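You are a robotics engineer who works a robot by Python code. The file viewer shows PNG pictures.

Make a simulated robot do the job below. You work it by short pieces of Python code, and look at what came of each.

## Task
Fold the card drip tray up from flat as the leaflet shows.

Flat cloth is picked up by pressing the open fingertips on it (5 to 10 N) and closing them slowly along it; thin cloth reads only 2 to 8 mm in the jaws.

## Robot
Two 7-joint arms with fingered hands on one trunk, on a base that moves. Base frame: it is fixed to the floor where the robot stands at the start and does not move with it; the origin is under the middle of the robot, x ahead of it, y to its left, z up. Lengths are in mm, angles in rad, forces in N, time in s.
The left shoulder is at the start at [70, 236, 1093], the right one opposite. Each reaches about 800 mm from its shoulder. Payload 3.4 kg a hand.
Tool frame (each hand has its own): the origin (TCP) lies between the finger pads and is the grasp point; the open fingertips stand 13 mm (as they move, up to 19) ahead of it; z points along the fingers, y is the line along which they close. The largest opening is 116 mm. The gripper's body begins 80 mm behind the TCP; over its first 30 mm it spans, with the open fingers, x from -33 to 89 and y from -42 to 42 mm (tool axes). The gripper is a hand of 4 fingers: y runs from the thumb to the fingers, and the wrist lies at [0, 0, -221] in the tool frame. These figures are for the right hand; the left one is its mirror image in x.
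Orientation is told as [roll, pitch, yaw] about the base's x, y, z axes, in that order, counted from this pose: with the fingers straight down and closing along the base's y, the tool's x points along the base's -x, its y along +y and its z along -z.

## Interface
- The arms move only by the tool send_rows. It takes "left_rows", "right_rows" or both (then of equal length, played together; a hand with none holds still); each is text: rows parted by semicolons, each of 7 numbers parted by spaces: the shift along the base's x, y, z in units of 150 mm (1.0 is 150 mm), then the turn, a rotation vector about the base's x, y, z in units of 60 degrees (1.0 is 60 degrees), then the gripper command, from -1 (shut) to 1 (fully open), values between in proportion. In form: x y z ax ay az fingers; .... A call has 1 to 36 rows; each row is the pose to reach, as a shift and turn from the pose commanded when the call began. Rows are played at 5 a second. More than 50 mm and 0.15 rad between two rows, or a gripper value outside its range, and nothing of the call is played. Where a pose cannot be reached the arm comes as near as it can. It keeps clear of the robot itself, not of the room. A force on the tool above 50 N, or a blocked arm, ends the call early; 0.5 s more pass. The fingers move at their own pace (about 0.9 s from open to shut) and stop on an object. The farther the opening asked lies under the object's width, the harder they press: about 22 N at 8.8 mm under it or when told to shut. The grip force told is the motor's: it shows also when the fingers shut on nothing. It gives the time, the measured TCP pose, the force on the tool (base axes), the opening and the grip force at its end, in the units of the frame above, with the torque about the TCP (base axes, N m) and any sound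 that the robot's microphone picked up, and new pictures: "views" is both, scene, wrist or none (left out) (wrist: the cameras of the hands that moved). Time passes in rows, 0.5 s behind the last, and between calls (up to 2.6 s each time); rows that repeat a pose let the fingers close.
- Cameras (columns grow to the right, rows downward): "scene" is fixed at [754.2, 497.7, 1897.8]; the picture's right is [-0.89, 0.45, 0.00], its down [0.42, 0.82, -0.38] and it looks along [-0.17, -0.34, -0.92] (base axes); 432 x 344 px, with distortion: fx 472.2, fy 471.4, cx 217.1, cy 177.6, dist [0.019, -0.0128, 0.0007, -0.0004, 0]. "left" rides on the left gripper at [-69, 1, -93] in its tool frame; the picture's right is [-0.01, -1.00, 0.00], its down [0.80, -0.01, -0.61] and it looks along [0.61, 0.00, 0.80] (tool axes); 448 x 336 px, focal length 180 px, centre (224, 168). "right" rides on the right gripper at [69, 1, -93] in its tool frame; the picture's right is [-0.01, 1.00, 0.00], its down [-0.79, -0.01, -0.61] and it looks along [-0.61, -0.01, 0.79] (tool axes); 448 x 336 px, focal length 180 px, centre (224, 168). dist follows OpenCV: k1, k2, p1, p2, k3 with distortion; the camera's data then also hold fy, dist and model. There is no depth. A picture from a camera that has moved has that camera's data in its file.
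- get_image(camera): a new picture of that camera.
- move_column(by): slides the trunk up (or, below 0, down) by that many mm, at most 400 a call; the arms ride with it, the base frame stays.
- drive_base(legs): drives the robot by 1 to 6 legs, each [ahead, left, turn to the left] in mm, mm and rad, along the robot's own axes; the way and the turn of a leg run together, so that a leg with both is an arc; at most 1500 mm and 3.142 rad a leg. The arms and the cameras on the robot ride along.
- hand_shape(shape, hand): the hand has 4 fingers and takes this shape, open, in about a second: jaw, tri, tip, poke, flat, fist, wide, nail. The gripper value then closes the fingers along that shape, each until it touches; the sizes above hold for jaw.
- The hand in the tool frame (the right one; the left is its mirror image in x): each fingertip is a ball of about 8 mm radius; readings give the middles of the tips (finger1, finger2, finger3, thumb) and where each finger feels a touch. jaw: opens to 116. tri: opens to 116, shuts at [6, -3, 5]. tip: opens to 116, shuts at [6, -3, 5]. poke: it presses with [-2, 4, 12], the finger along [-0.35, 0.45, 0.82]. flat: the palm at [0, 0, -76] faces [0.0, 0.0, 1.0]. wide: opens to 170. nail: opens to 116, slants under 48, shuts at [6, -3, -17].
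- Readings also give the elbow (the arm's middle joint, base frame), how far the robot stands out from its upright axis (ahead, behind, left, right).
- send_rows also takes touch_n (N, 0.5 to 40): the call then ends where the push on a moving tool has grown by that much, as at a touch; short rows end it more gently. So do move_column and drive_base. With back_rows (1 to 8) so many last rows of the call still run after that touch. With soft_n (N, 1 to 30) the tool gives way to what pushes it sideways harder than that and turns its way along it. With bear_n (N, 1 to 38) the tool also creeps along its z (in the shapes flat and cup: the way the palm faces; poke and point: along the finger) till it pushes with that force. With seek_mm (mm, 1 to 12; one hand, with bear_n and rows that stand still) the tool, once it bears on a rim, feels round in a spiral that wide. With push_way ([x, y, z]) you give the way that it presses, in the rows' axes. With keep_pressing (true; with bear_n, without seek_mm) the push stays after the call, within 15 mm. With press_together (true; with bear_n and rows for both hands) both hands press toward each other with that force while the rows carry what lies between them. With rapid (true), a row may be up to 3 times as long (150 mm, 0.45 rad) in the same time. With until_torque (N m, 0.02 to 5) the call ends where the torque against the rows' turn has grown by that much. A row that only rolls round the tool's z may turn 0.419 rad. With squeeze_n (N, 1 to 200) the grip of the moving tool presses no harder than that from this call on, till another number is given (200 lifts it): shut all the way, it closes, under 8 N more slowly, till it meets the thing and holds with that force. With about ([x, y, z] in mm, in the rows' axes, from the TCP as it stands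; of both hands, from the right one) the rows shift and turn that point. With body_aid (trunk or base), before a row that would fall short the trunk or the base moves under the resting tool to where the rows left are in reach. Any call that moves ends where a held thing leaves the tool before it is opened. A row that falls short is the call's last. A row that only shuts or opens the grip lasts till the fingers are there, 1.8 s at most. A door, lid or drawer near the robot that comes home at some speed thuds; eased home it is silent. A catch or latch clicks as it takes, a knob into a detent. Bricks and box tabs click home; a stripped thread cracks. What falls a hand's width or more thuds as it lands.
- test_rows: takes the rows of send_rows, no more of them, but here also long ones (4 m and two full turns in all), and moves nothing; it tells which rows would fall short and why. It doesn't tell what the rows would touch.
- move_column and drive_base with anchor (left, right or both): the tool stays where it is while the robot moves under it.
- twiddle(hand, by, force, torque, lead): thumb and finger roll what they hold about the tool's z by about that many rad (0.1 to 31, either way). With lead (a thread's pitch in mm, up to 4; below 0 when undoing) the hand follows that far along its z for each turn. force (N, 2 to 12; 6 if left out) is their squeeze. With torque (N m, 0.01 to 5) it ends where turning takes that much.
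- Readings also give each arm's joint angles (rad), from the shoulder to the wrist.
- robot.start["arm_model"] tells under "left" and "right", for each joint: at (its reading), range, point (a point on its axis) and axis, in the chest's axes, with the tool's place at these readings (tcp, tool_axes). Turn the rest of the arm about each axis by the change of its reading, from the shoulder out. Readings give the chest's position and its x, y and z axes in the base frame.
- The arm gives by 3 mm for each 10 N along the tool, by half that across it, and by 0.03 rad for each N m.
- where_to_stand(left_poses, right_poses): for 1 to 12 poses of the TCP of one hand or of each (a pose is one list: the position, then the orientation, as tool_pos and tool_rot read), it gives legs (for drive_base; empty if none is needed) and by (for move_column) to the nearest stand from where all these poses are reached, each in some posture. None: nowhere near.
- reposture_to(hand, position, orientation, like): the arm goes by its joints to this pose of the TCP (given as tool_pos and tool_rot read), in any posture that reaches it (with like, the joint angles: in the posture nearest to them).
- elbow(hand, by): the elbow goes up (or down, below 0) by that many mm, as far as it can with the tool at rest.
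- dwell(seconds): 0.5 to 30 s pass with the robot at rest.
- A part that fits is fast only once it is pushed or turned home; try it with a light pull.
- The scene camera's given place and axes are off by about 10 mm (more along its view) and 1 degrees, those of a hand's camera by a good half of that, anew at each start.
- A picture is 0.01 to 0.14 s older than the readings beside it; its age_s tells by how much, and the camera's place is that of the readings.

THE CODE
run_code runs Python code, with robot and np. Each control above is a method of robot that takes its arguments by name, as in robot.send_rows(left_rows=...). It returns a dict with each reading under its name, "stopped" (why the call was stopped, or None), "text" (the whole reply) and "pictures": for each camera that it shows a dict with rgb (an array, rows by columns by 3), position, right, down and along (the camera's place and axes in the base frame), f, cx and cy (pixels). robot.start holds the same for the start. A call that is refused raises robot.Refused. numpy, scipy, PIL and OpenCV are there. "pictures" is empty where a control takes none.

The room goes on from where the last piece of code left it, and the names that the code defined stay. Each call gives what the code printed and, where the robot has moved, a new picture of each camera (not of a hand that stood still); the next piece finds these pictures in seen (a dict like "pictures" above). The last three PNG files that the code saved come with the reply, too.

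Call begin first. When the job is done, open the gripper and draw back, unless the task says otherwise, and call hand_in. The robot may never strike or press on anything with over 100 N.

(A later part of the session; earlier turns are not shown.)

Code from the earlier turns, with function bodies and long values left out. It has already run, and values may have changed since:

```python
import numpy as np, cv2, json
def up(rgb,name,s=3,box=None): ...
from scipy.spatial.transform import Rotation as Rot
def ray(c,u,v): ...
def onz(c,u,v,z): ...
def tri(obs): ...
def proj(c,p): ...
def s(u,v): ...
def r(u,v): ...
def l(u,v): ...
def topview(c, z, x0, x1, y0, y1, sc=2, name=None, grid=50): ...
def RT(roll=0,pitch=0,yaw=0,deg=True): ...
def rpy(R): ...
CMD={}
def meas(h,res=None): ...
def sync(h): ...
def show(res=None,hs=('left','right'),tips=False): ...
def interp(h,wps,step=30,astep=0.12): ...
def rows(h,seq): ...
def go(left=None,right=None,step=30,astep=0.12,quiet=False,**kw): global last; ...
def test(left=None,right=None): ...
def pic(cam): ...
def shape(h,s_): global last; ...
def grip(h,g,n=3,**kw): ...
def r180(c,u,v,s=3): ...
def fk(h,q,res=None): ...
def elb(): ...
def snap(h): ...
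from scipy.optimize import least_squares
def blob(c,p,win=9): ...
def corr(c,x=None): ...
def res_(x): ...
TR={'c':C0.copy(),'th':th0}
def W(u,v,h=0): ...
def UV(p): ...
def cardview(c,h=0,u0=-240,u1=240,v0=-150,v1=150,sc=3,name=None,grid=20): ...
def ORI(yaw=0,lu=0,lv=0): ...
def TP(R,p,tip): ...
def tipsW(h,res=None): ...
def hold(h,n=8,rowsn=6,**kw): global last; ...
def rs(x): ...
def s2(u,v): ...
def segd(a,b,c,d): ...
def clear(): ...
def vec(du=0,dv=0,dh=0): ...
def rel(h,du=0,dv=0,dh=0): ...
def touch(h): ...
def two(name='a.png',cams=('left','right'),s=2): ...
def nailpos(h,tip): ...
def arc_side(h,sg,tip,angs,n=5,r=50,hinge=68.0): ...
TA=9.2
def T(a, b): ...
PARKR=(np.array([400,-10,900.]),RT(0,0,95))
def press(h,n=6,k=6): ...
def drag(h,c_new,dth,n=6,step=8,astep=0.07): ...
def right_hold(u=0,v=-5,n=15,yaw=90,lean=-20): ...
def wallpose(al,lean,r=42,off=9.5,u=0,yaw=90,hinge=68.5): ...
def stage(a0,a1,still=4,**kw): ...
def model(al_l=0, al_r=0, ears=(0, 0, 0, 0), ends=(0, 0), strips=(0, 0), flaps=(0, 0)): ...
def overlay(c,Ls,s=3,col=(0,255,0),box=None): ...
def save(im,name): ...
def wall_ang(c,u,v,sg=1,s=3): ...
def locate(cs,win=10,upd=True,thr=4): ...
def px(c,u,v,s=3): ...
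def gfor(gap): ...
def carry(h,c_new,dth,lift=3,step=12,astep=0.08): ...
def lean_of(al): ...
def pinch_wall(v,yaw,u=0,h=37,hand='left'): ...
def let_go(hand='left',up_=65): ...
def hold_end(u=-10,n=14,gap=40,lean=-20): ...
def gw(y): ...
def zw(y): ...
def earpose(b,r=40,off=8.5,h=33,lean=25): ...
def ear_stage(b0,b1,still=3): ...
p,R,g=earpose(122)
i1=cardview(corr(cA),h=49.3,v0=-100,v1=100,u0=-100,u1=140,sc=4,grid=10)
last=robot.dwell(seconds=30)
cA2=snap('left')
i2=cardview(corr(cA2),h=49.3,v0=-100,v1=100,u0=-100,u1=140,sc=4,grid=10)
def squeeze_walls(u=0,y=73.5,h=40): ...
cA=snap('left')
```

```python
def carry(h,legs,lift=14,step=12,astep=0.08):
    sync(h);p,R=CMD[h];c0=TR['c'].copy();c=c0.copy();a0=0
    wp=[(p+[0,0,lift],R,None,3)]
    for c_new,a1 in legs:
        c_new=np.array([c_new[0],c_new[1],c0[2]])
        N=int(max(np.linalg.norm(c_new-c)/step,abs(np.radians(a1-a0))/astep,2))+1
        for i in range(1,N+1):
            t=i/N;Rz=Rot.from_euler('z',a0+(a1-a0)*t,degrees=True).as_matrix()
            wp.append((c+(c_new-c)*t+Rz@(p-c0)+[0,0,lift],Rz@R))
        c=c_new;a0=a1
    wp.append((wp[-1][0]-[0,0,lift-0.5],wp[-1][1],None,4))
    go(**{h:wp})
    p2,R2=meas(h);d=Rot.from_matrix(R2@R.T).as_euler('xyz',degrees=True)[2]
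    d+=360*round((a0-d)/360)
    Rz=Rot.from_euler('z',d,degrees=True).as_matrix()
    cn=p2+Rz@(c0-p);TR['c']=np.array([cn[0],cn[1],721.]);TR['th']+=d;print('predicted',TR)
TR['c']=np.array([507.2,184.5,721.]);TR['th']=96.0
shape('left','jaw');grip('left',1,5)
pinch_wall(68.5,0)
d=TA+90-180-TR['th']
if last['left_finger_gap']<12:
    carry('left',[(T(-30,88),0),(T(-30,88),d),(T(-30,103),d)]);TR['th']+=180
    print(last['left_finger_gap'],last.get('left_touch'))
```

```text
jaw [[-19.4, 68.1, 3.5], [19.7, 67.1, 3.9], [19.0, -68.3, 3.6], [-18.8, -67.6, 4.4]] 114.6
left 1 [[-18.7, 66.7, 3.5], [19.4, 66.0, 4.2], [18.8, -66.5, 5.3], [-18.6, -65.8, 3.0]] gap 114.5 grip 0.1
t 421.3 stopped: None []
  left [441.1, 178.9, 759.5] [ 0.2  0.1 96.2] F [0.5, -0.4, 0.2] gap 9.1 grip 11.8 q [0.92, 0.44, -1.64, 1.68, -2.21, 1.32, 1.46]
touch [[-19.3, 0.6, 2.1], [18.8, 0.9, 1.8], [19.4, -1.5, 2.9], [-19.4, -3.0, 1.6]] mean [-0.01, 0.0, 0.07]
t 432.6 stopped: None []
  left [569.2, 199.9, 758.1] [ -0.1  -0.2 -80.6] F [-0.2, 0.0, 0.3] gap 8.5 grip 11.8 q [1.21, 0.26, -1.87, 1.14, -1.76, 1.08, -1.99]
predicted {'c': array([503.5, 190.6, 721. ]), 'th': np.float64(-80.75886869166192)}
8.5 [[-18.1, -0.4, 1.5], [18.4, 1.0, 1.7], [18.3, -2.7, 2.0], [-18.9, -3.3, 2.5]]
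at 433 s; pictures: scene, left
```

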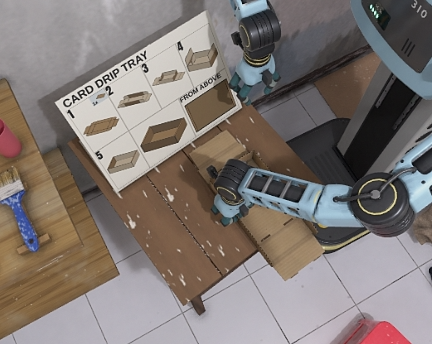

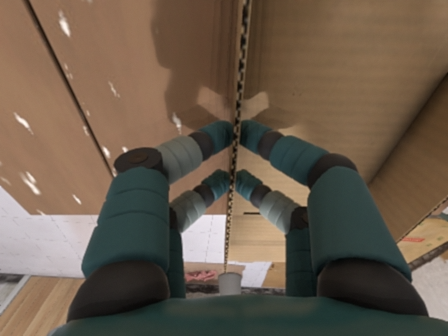

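```python
let_go()
go(left=[(W(0,-20,120),ORI(-90)),(W(55,0,110),ORI(0),1)],quiet=True);sync('left')
cA=snap('left');locate([cA,snap('scene')]);save(overlay(cA,model(88,88,ears=(86,0,86,0))),'a.png')
```

```text
card [497.7 190.7  96.5] was [503.5 190.6] 99.2 [('l', 0), ('l', 2), ('l', 3), ('s', 2), ('s', 3)] res [0.7 0.5 1.2 0.6 0.8]
at 442 s; pictures: scene, left, a.png
```

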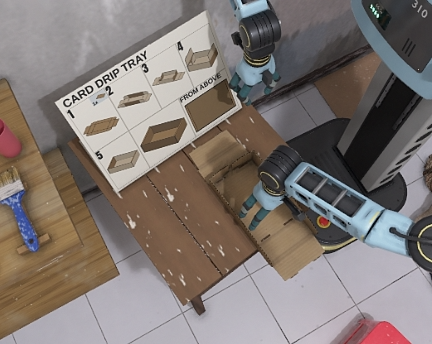

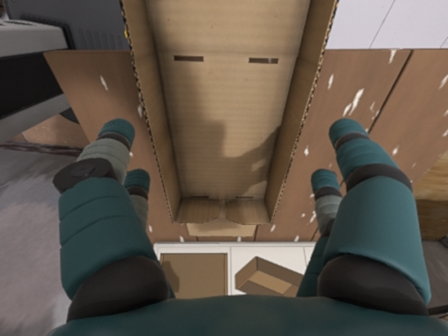

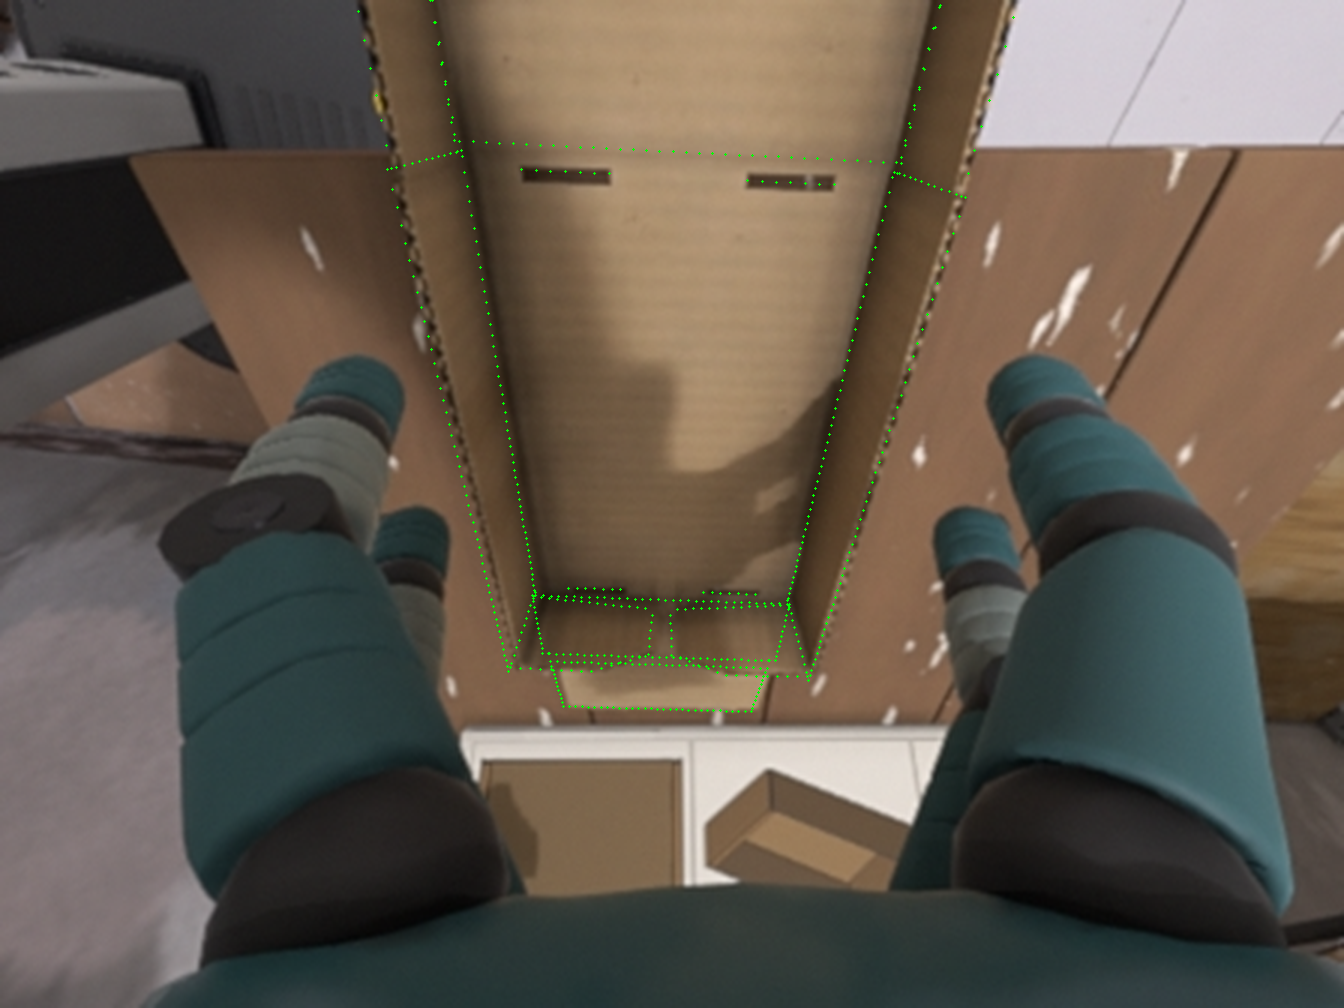

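```python
go(left=[(W(190,0,110),ORI(0,25,0))],quiet=True);sync('left')
shape('left','wide');grip('left',1,5)
hold_end()
p,R,g=earpose(-20)
go(left=[(p+[0,0,60],R,1),(p,R,1)],step=15);print(tipsW('left'));sync('left')
ear_stage(-20,45)
if not last['stopped']: ear_stage(45,90)
if not last['stopped']: ear_stage(90,124)
cs=two('b.png')
if not last['stopped']:
    p,R,g=earpose(124)
    go(left=[(p+vec(60,0,0),R,g),(p+vec(70,0,50),R,g),(W(75,0,120),ORI(0,5,0),1)],step=12);sync('left')
    cA=snap('left');cardview(corr(cA),h=47,name='a.png',v0=-100,v1=100,u0=-60,u1=180,sc=4,grid=10)
```

```text
wide [[-19.8, 93.1, -12.8], [19.1, 93.3, -13.0], [20.2, -92.8, -13.1], [-18.4, -94.1, -14.3]] 169.1
left 1 [[-19.2, 94.2, -12.8], [19.2, 93.6, -13.2], [19.2, -94.3, -13.2], [-18.4, -94.1, -14.3]] gap 169.3 grip 0.0
t 450.9 stopped: None []
  right [496.8, 196.7, 741.2] [ -0.1 -19.9  96.5] F [-0.6, 0.7, 13.0] gap 40.7 grip 0.2 q [1.13, 0.13, -1.92, 1.19, -1.65, 0.75, 0.97]
[[-10.6  27.9   9.5]
 [ 24.3  28.8  22.4]
 [ 25.2 -28.2  22.7]
 [-10.6 -27.2   9.8]]
right arm axis to leaflet top: 157
t 453.8 stopped: None []
  left [484.4, 335.4, 735.4] [ 0.5 25.  96.3] F [-1.5, 0.4, 0.6] gap 169.7 grip 0.1 q [0.92, 0.99, -1.67, 1.6, -1.56, 0.66, 0.57]
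[[168.7  90.9  18.6]
 [134.1  90.4  35.2]
 [132.8 -97.5  33.8]
 [167.3 -97.4  18.9]]
45 F [0.04, 0.46, 0.08] grip 0.0 None [None, [22.4, 40.2, 7.5], [22.4, -39.6, 6.8], None]
   [135.2  48.1  33.3 135.9 -42.8  33.6]
90 F [-0.2, 1.4, 0.32] grip 0.0 None [None, [22.5, 35.1, 13.9], [23.7, -36.0, 14.4], None]
   [109.6  31.3  30.7 110.  -32.7  31.5]
124 F [-0.15, 1.44, 0.14] grip 0.0 None [None, [22.8, 34.5, 13.9], [22.5, -34.1, 13.0], None]
   [ 85.3  31.6  32.   85.8 -32.4  33.7]
t 471.2 stopped: None []
  left [487.2, 267.3, 841.2] [-0.6  4.8 96.8] F [-0.3, -0.8, 0.4] gap 167.8 grip 0.0 q [1.2, 0.8, -1.68, 1.89, -1.94, 1.23, 1.28]
at 471 s; pictures: scene, right, left, b.png, a.png
```

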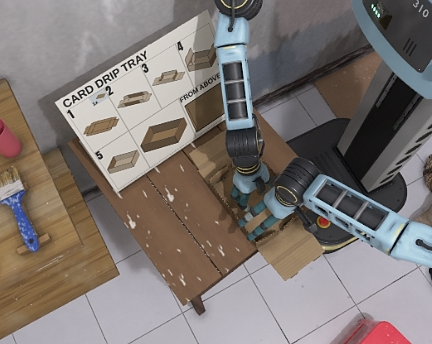

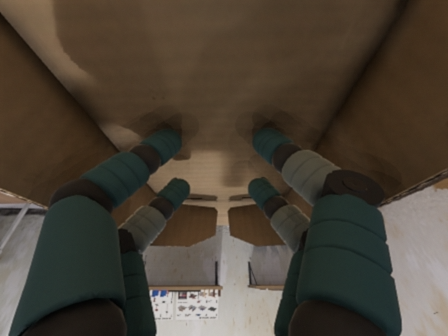

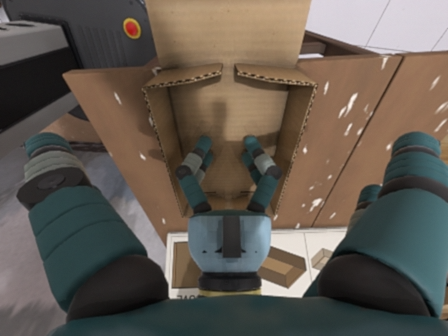

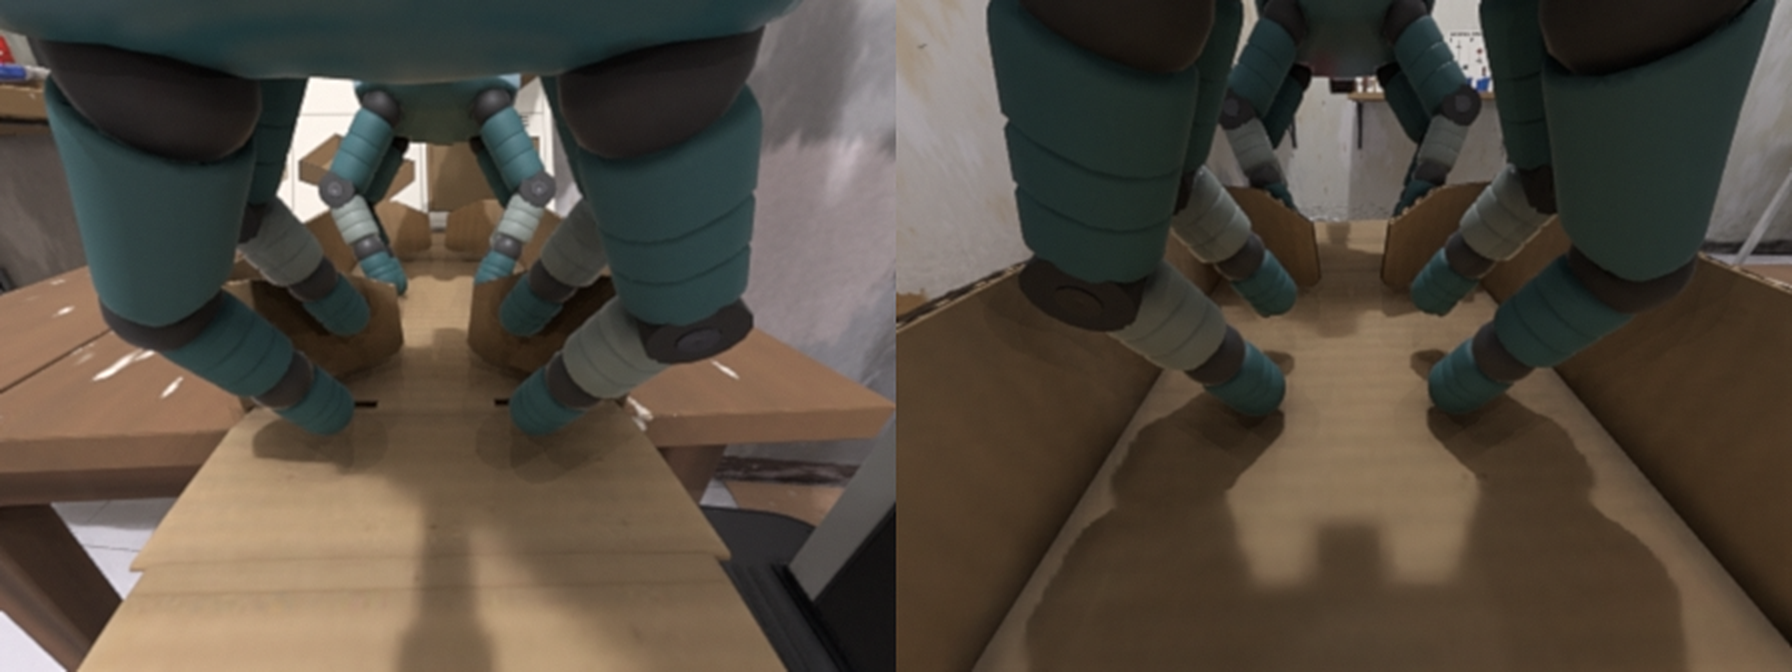

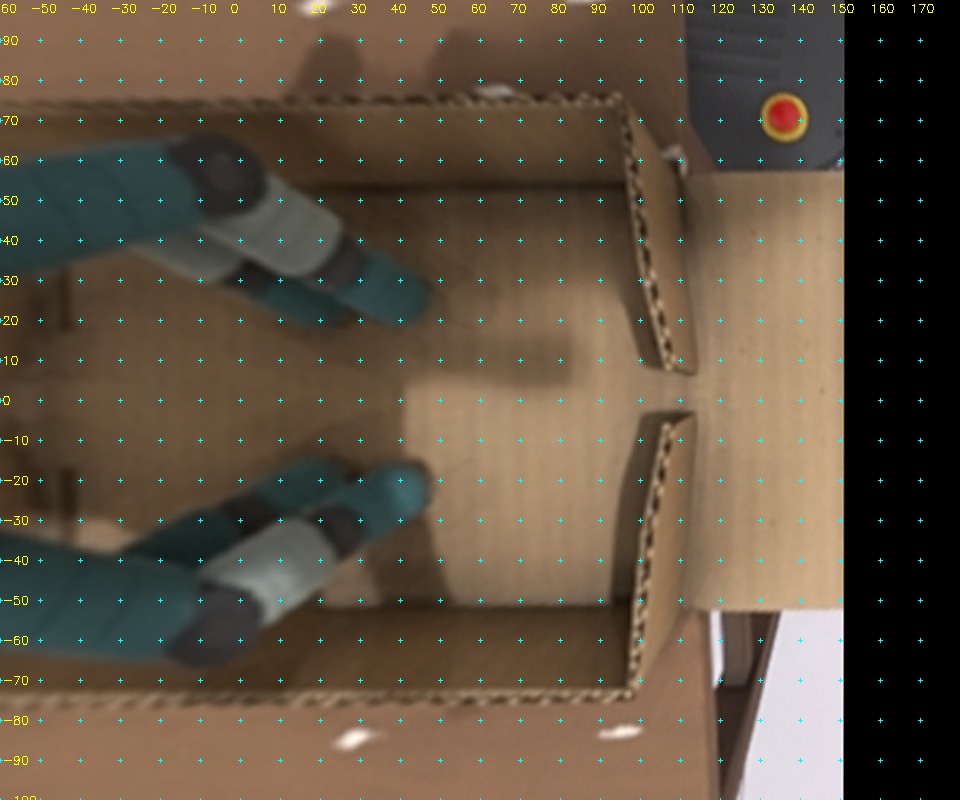

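```python
go(left=[(W(230,0,90),ORI(0,30,0))],quiet=True);sync('left')
shape('left','jaw');grip('left',gfor(94),5)
def endpose(ga,r,lean,off=7.8):
    a=np.radians(ga);R=ORI(0,lean,0)
    return TP(R,W(102.5+r*np.cos(a)+off*np.sin(a),0,-0.7+r*np.sin(a)-off*np.cos(a)),[19,0,5]),R
def endpath(ga): return endpose(ga,np.interp(ga,[45,72],[92,38]),np.interp(ga,[-15,45,70,90],[50,58,52,35]))
p,R=endpath(-14)
test(left=[(p+vec(35,0,0),R),(p,R),endpath(30)])
```

```text
jaw [[-19.5, 66.2, 3.4], [19.8, 67.8, 3.8], [19.1, -68.1, 4.4], [-19.0, -67.4, 4.9]] 116.3
left 0.6206896551724137 [[-19.0, 55.1, 5.3], [18.9, 54.9, 4.9], [18.3, -53.9, 5.1], [-19.1, -55.5, 5.1]] gap 94.4 grip 0.2
every row is in reach
left fingertips at the last pose, as now bent (base frame): [[420.0, 390.0, 727.0], [423.0, 368.0, 758.0], [531.0, 381.0, 758.0], [530.0, 402.0, 727.0]]
at 476 s; pictures: scene, left
```

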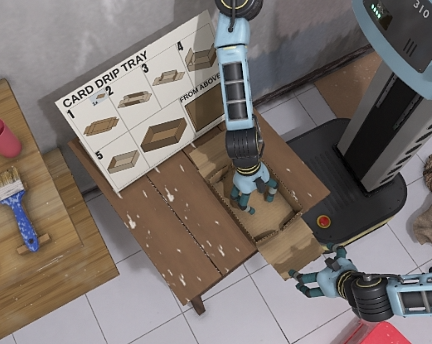

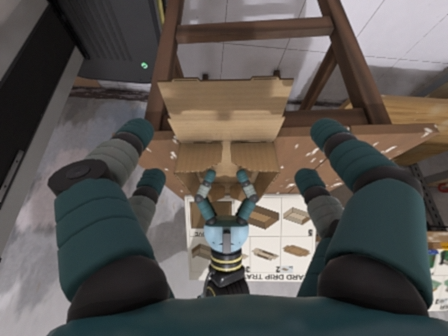

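```python
def end_stage(a0,a1,still=3,da=3):
    n=int(abs(a1-a0)/da)
    go(left=[endpath(a) for a in np.linspace(a0,a1,n+1)[1:]]+[(None,None,None,still)],quiet=True)
    print(a1,'F',last.get('left_mean force'),'R',last.get('right_mean force'),last['stopped'],last.get('left_touch'));print('  ',tipsW('left')[1:3].ravel())
p,R=endpath(-14)
go(left=[(p+vec(50,0,60),R),(p+vec(40,0,0),R),(p,R)],step=15);sync('left');print(tipsW('left'))
end_stage(-14,20);end_stage(20,45);two('a.png')
end_stage(45,72,da=1.5);two('b.png');end_stage(72,88);two('c.png')
```

```text
t 479.1 stopped: None []
  left [474.6, 395.1, 678.4] [ 0.  49.7 96.3] F [0.2, 0.5, 0.1] gap 94.4 grip 0.1 q [0.59, 0.81, -1.44, 0.85, -0.52, 0.95, -0.7]
[[214.1  54.9 -60.5]
 [189.9  54.8 -31.3]
 [189.8 -54.  -31.9]
 [213.9 -55.7 -60.5]]
20 F [-0.35, 0.49, -1.09] R [-0.52, -0.42, 14.3] None [None, None, [27.3, -56.0, -15.1], None]
   [191.2  53.6  22.1 191.5 -56.8  21.8]
45 F [-0.37, 1.16, -1.16] R [0.22, -0.12, 13.53] None [None, None, [24.5, -58.1, 10.4], None]
   [172.6  54.   59.  173.1 -56.4  59.2]
72 F [0.24, 3.0, 0.11] R [-0.01, -1.29, 13.4] None [None, None, [23.0, -61.7, 11.3], None]
   [121.2  54.6  32.1 121.1 -56.6  32.2]
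88 F [-0.08, 2.99, -0.73] R [-0.12, -0.25, 13.57] None [None, None, [22.9, -60.6, 12.7], None]
   [111.4  54.1  36.3 112.  -55.9  35.4]
at 491 s; pictures: scene, left, a.png, b.png, c.png
```

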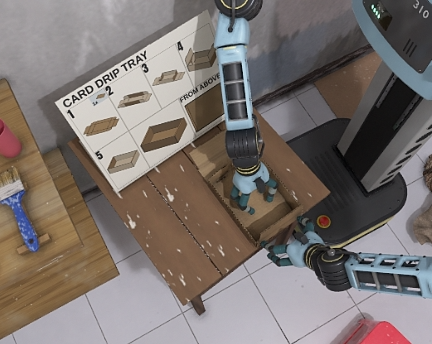

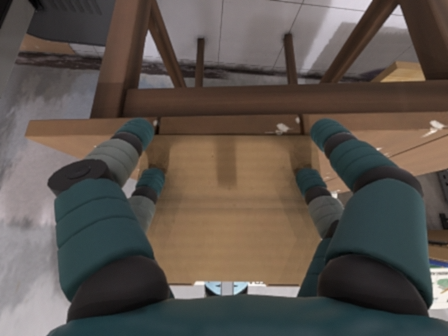

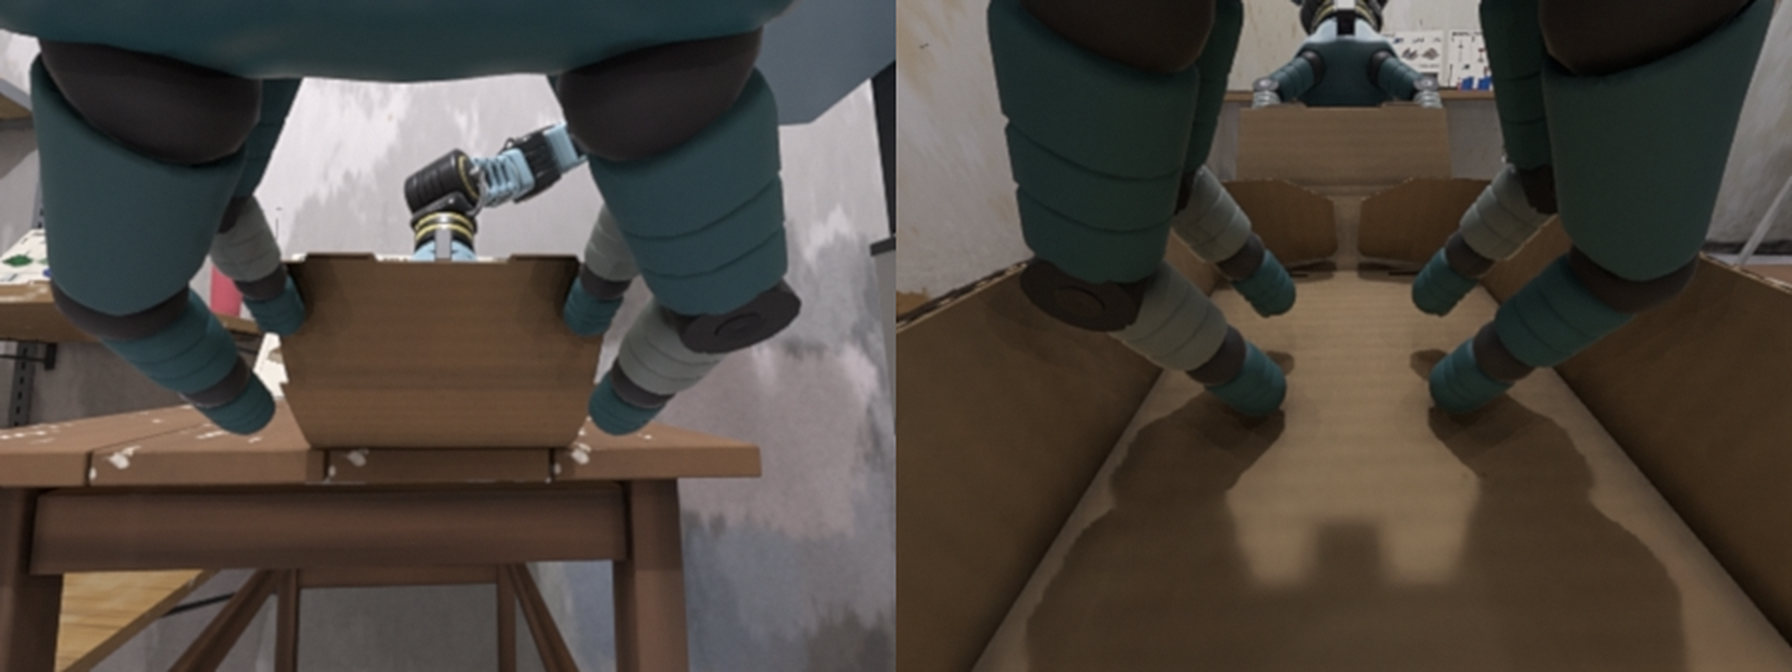

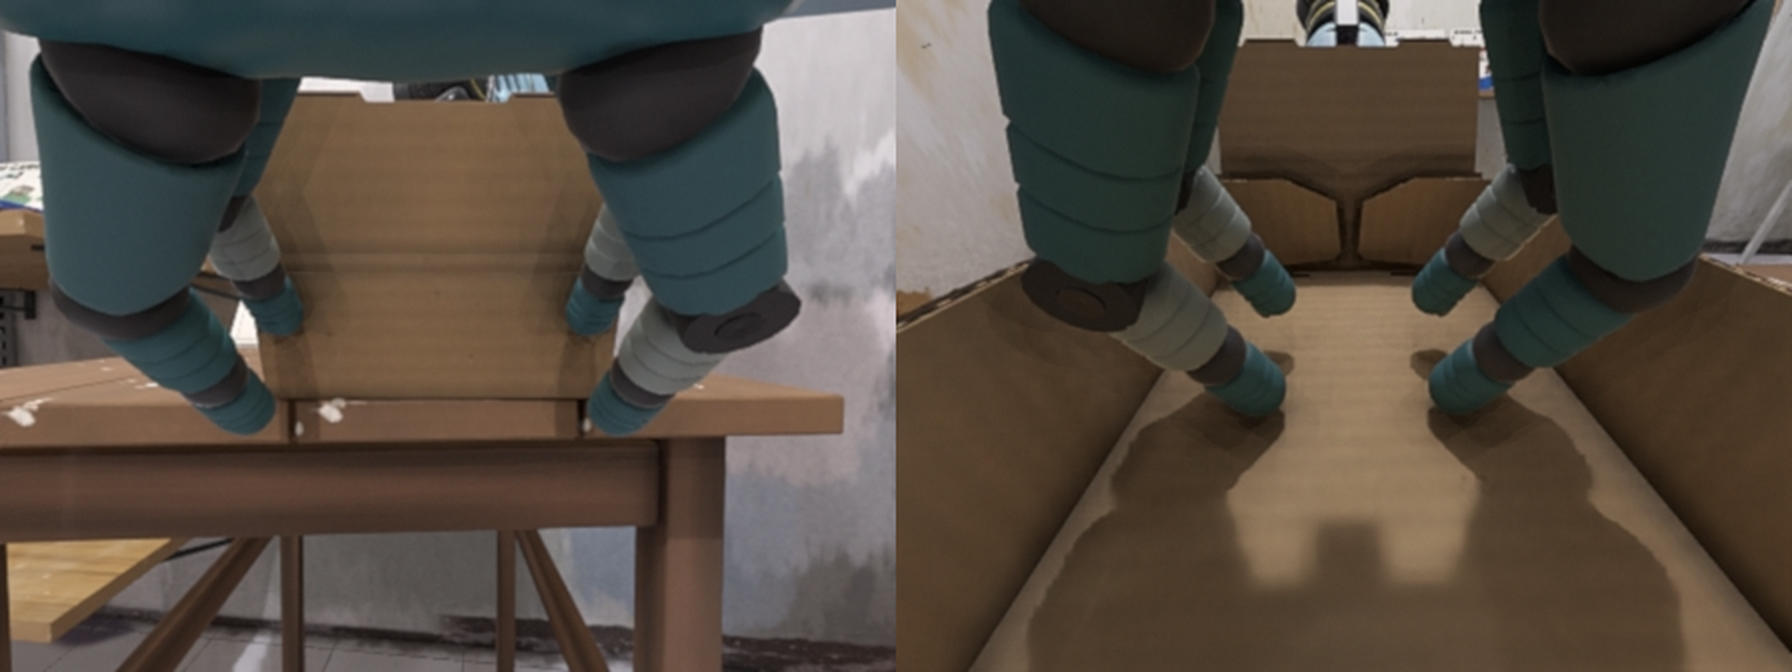

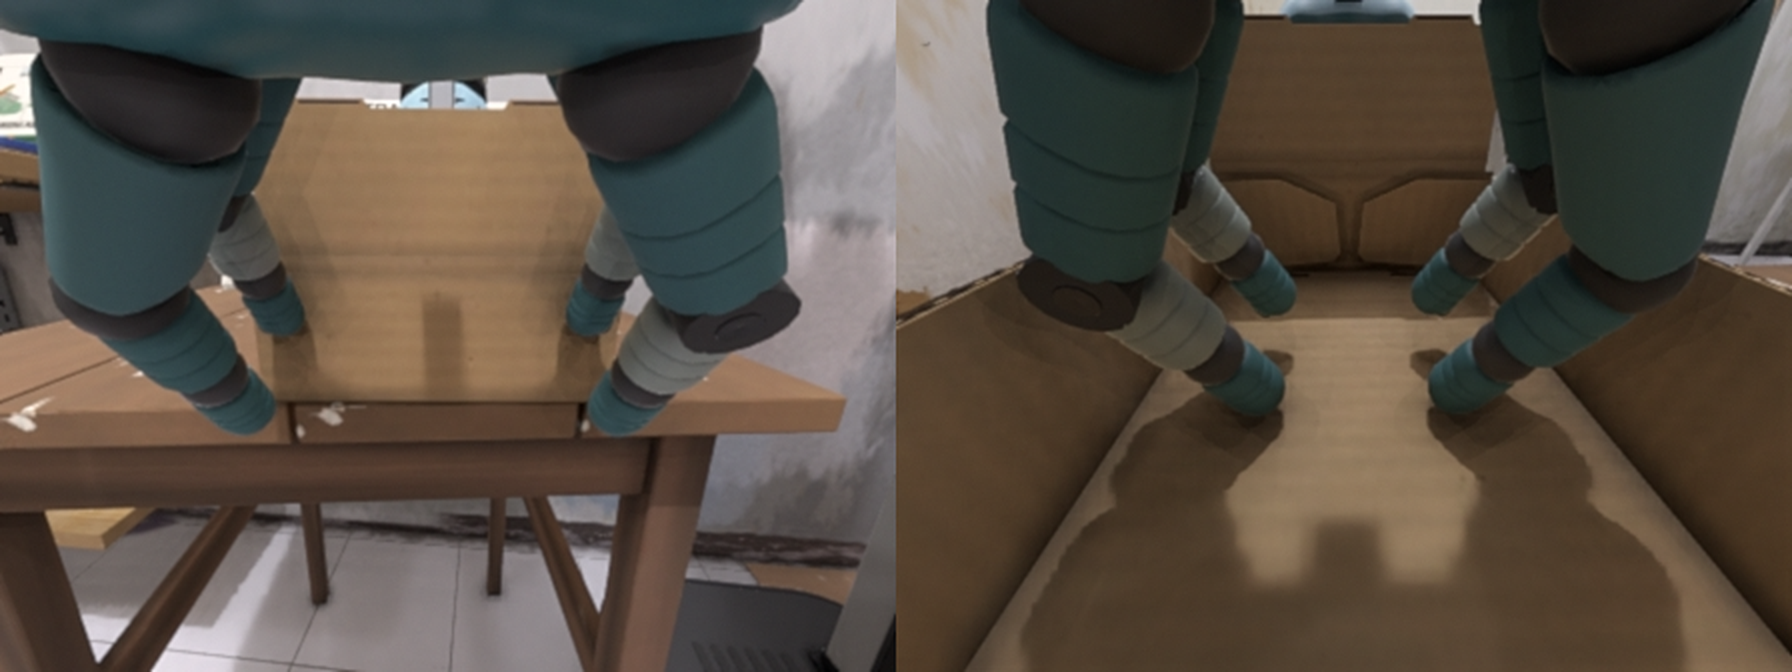

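```python
for k in range(5):
    go(left=[(rel('left',-1.5,0,0),None,None,2),(None,None,None,3)],quiet=True)
    F=last['left_mean force'];print(F,tipsW('left')[1:3].ravel(),last.get('right_mean force'))
    if F[1]>5.5: break
two('a.png')
go(left=[endpath(80),endpath(72),(endpath(72)[0]+vec(50,0,10),None),(endpath(72)[0]+vec(70,0,90),ORI(0,25,0))],step=10,quiet=True);sync('left')
go(left=[(W(130,0,170),ORI(0,10,0))],quiet=True)
cA=snap('left');cR=snap('right');cS=snap('scene')
save(overlay(cS,model(87,87,ears=(86,86,86,86),ends=(0,62)),s=5,box=(170,110,350,310)),'b.png')
save(overlay(cR,model(87,87,ears=(86,86,86,86),ends=(0,62))),'c.png')
```

```text
[-0.25, 4.0, 0.26] [110.8  53.7  35.9 111.7 -56.3  35.2] [-0.38, -1.1, 14.37]
[-0.18, 5.89, 0.49] [109.1  54.3  34.9 110.7 -57.   35.5] [-0.38, -2.43, 13.65]
at 499 s; pictures: scene, left, a.png, b.png, c.png
```

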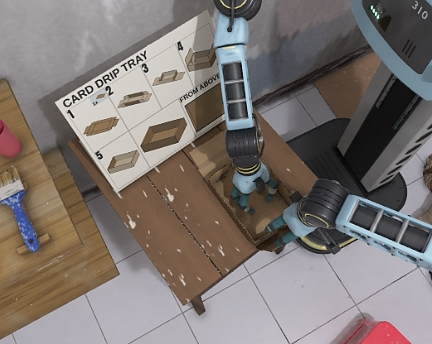

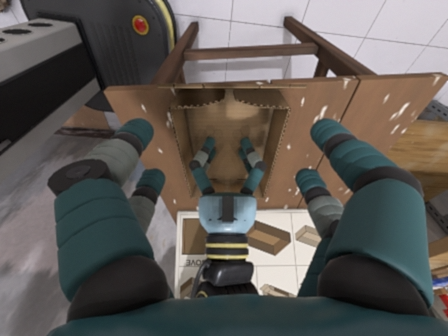

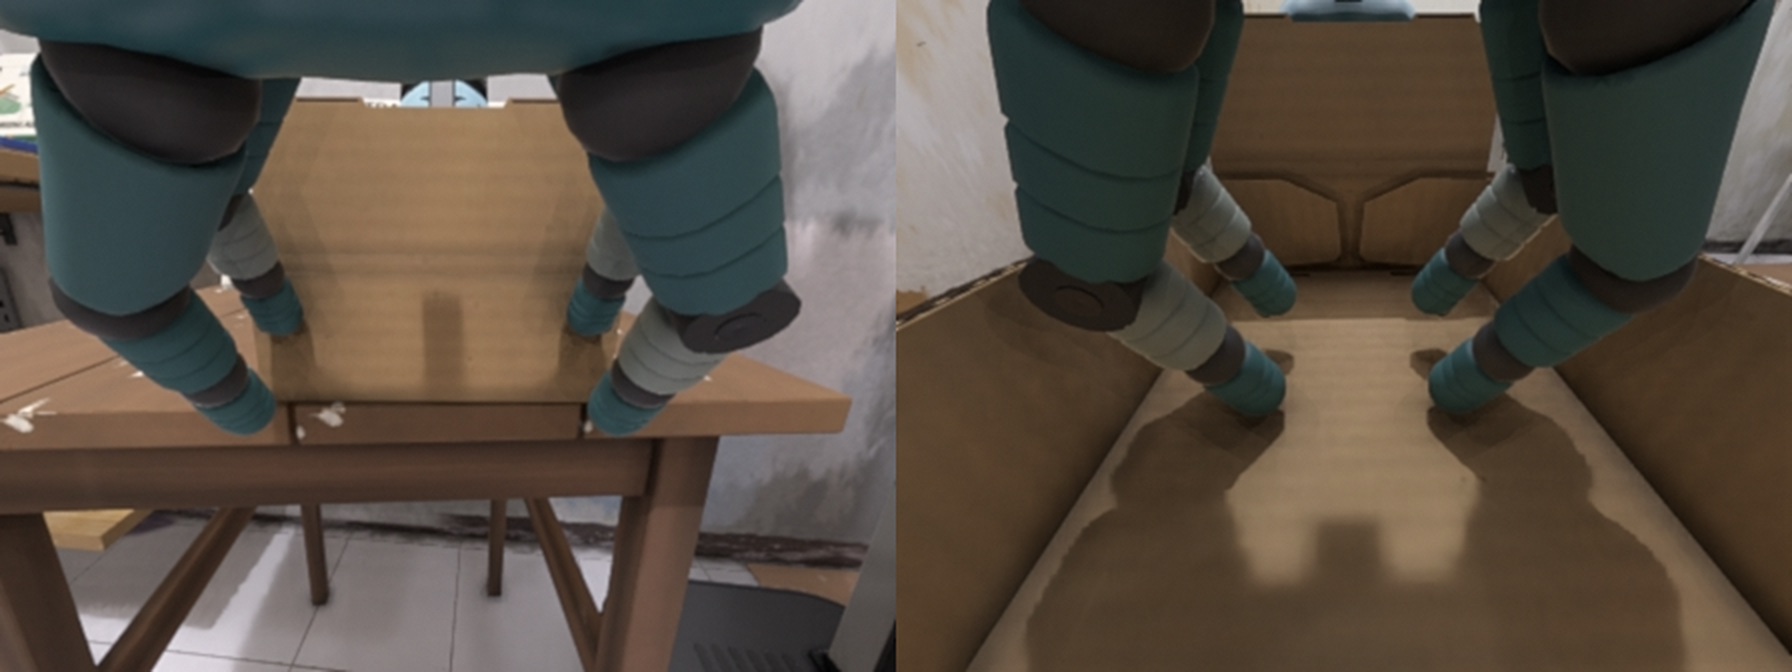

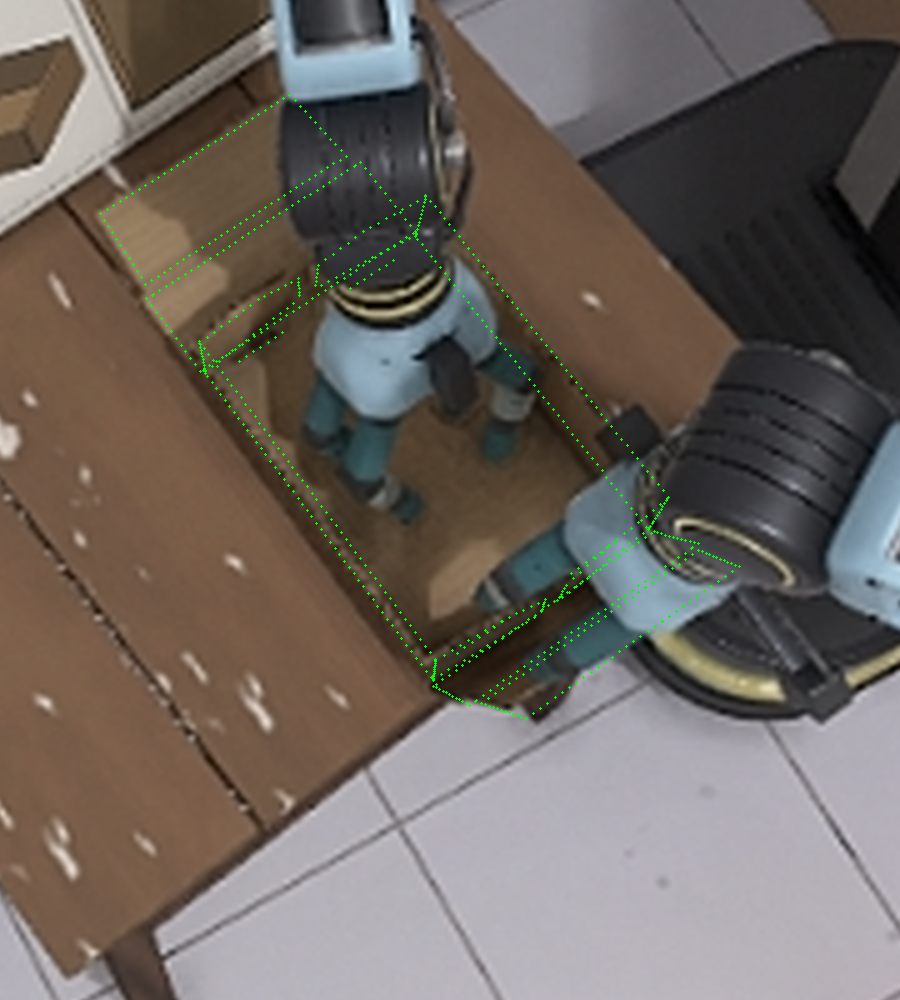

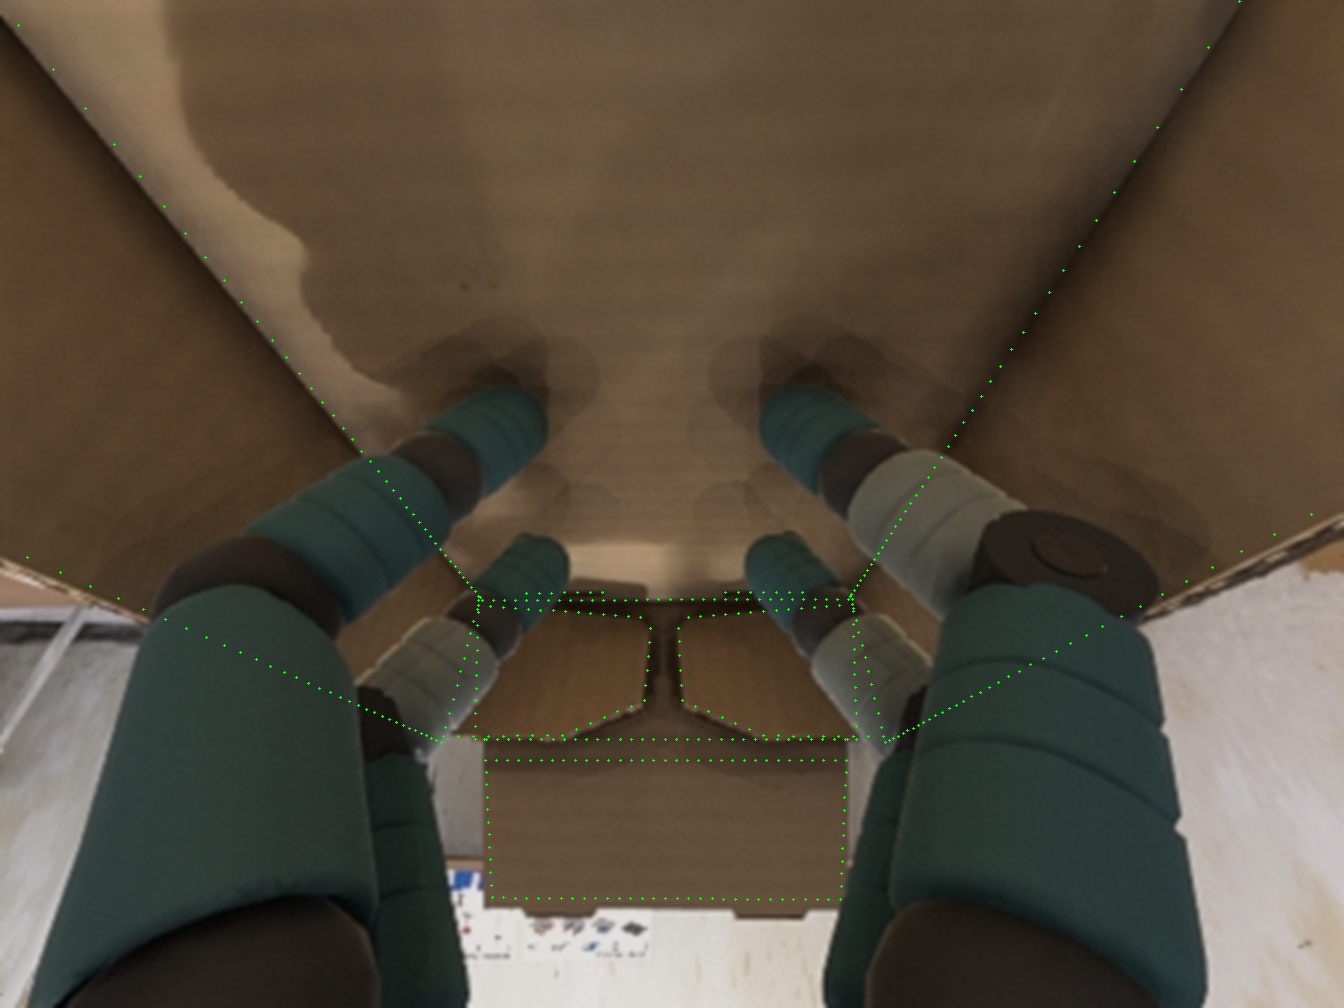

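```python
def right_out():
    sync('right');go(right=[(rel('right',0,0,100),None),(W(-40,30,190),ORI(0)),PARKR],quiet=True);clear()
def turn_half():
    pinch_wall(69.5,0)
    d=TA+90-180-TR['th']
    assert last['left_finger_gap']<12 and not last['stopped']
    carry('left',[(T(-30,88),0),(T(-30,88),d),(T(-30,105),d)]);TR['th']+=180
    assert not last['stopped']
    let_go()
right_out();sync('left')
go(left=[(W(60,0,170),ORI(0)),(W(20,0,120),ORI(0),1)],quiet=True);sync('left')
cA=snap('left');locate([cA,snap('scene')]);save(overlay(cA,model(87,87,ears=(86,86,86,86),ends=(0,62))),'a.png')
turn_half()
go(left=[(W(0,-20,130),ORI(-90)),(W(35,0,120),ORI(0),1)],quiet=True);sync('left')
cA=snap('left');locate([cA,snap('scene')]);save(overlay(cA,model(87,87,ears=(86,86,86,86),ends=(62,0))),'b.png')
```

```text
right arm axis to leaflet top: 192
card [506.6 186.1  94.7] was [497.7 190.7] 96.5 [('l', 0), ('l', 1), ('s', 1)] res [0.9 0.4 0.8]
t 510.9 stopped: None []
  left [435.7, 180.3, 757.9] [ 0.1  0.  94.5] F [-1.2, 0.3, -0.3] gap 12.8 grip 11.7 q [1.12, 0.41, -1.88, 1.7, -2.09, 1.17, 1.54]
touch [[-18.1, -0.4, 1.1], [19.2, 2.4, 1.1], [18.0, -0.9, 1.7], [-18.9, -1.9, 1.7]] mean [-0.03, 0.05, 0.03]
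Traceback (most recent call last):
  File "code51", line 14, in <module>
    turn_half()
    ~~~~~~~~~^^
  File "code51", line 7, in turn_half
    assert last['left_finger_gap']<12 and not last['stopped']
           ^^^^^^^^^^^^^^^^^^^^^^^^^^^^^^^^^^^^^^^^^^^^^^^^^^
AssertionError
at 511 s; pictures: scene, right, left, a.png
```

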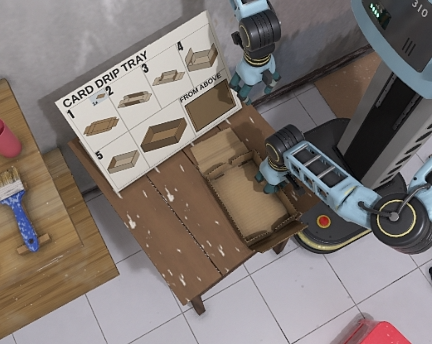

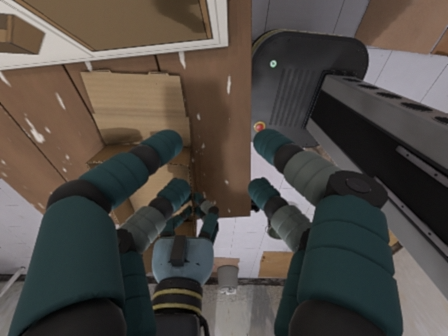

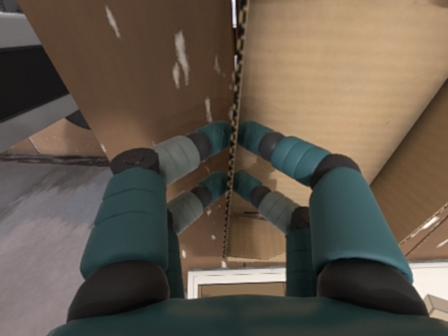

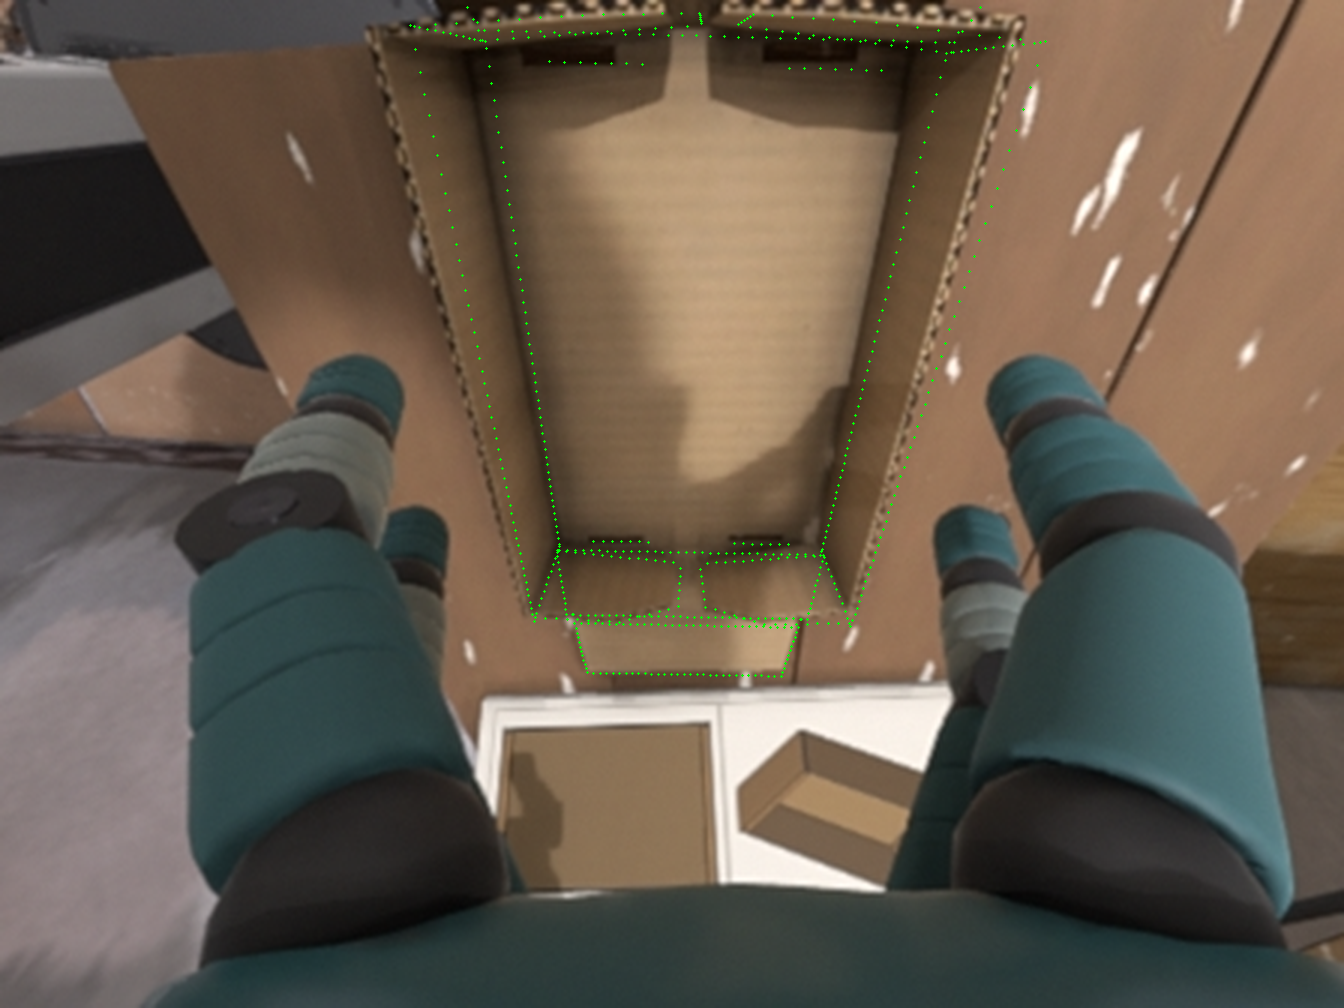

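```python
def locate_manual(items,s=3):
    ob=[(np.array(uvh,float),onz(*px(c,x,y,s),721+uvh[2])) for c,uvh,(x,y) in items]
    def rs(x):
        TR['c']=np.array([x[0],x[1],721.]);TR['th']=x[2]
        return np.concatenate([(b-W(*q))[:2] for q,b in ob])
    f=least_squares(rs,[TR['c'][0],TR['c'][1],TR['th']]);rs(f.x);print('card',f.x,'res',f.fun)
locate_manual([(cA,(95.7,36.2,.5),(568,57)),(cA,(95.7,-36.2,.5),(810,54)),(cA,(-95.7,-36.2,.5),(757,541))])
q=UV(meas('left')[0]);print(q);TR['c']=TR['c']+vec(0,q[1]-70,0);print(TR)
d=TA+90-180-TR['th']
carry('left',[(T(-30,88),0),(T(-30,88),d),(T(-30,105),d)]);TR['th']+=180
assert not last['stopped']
let_go()
go(left=[(W(0,-20,130),ORI(-90)),(W(35,0,120),ORI(0),1)],quiet=True);sync('left')
cA=snap('left');save(overlay(cA,model(87,87,ears=(86,86,86,86),ends=(62,0))),'b.png')
```

```text
card [501.2 187.6  96.5] res [-0.   0.4 -0.2  0.3  0.2 -0.7]
[ 0.1 66.  36.9]
{'c': array([505.3, 188. , 721. ]), 'th': np.float64(96.45423792547886)}
t 522.2 stopped: None []
  left [576.8, 198.3, 758.7] [ -0.1   0.  -82.7] F [-0.5, -0.8, 0.4] gap 12.5 grip 12.2 q [1.28, 0.2, -2.0, 1.09, -1.62, 1.02, -2.05]
predicted {'c': array([507.7, 187.3, 721. ]), 'th': np.float64(-80.81892422393916)}
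at 531 s; pictures: scene, left, b.png
```

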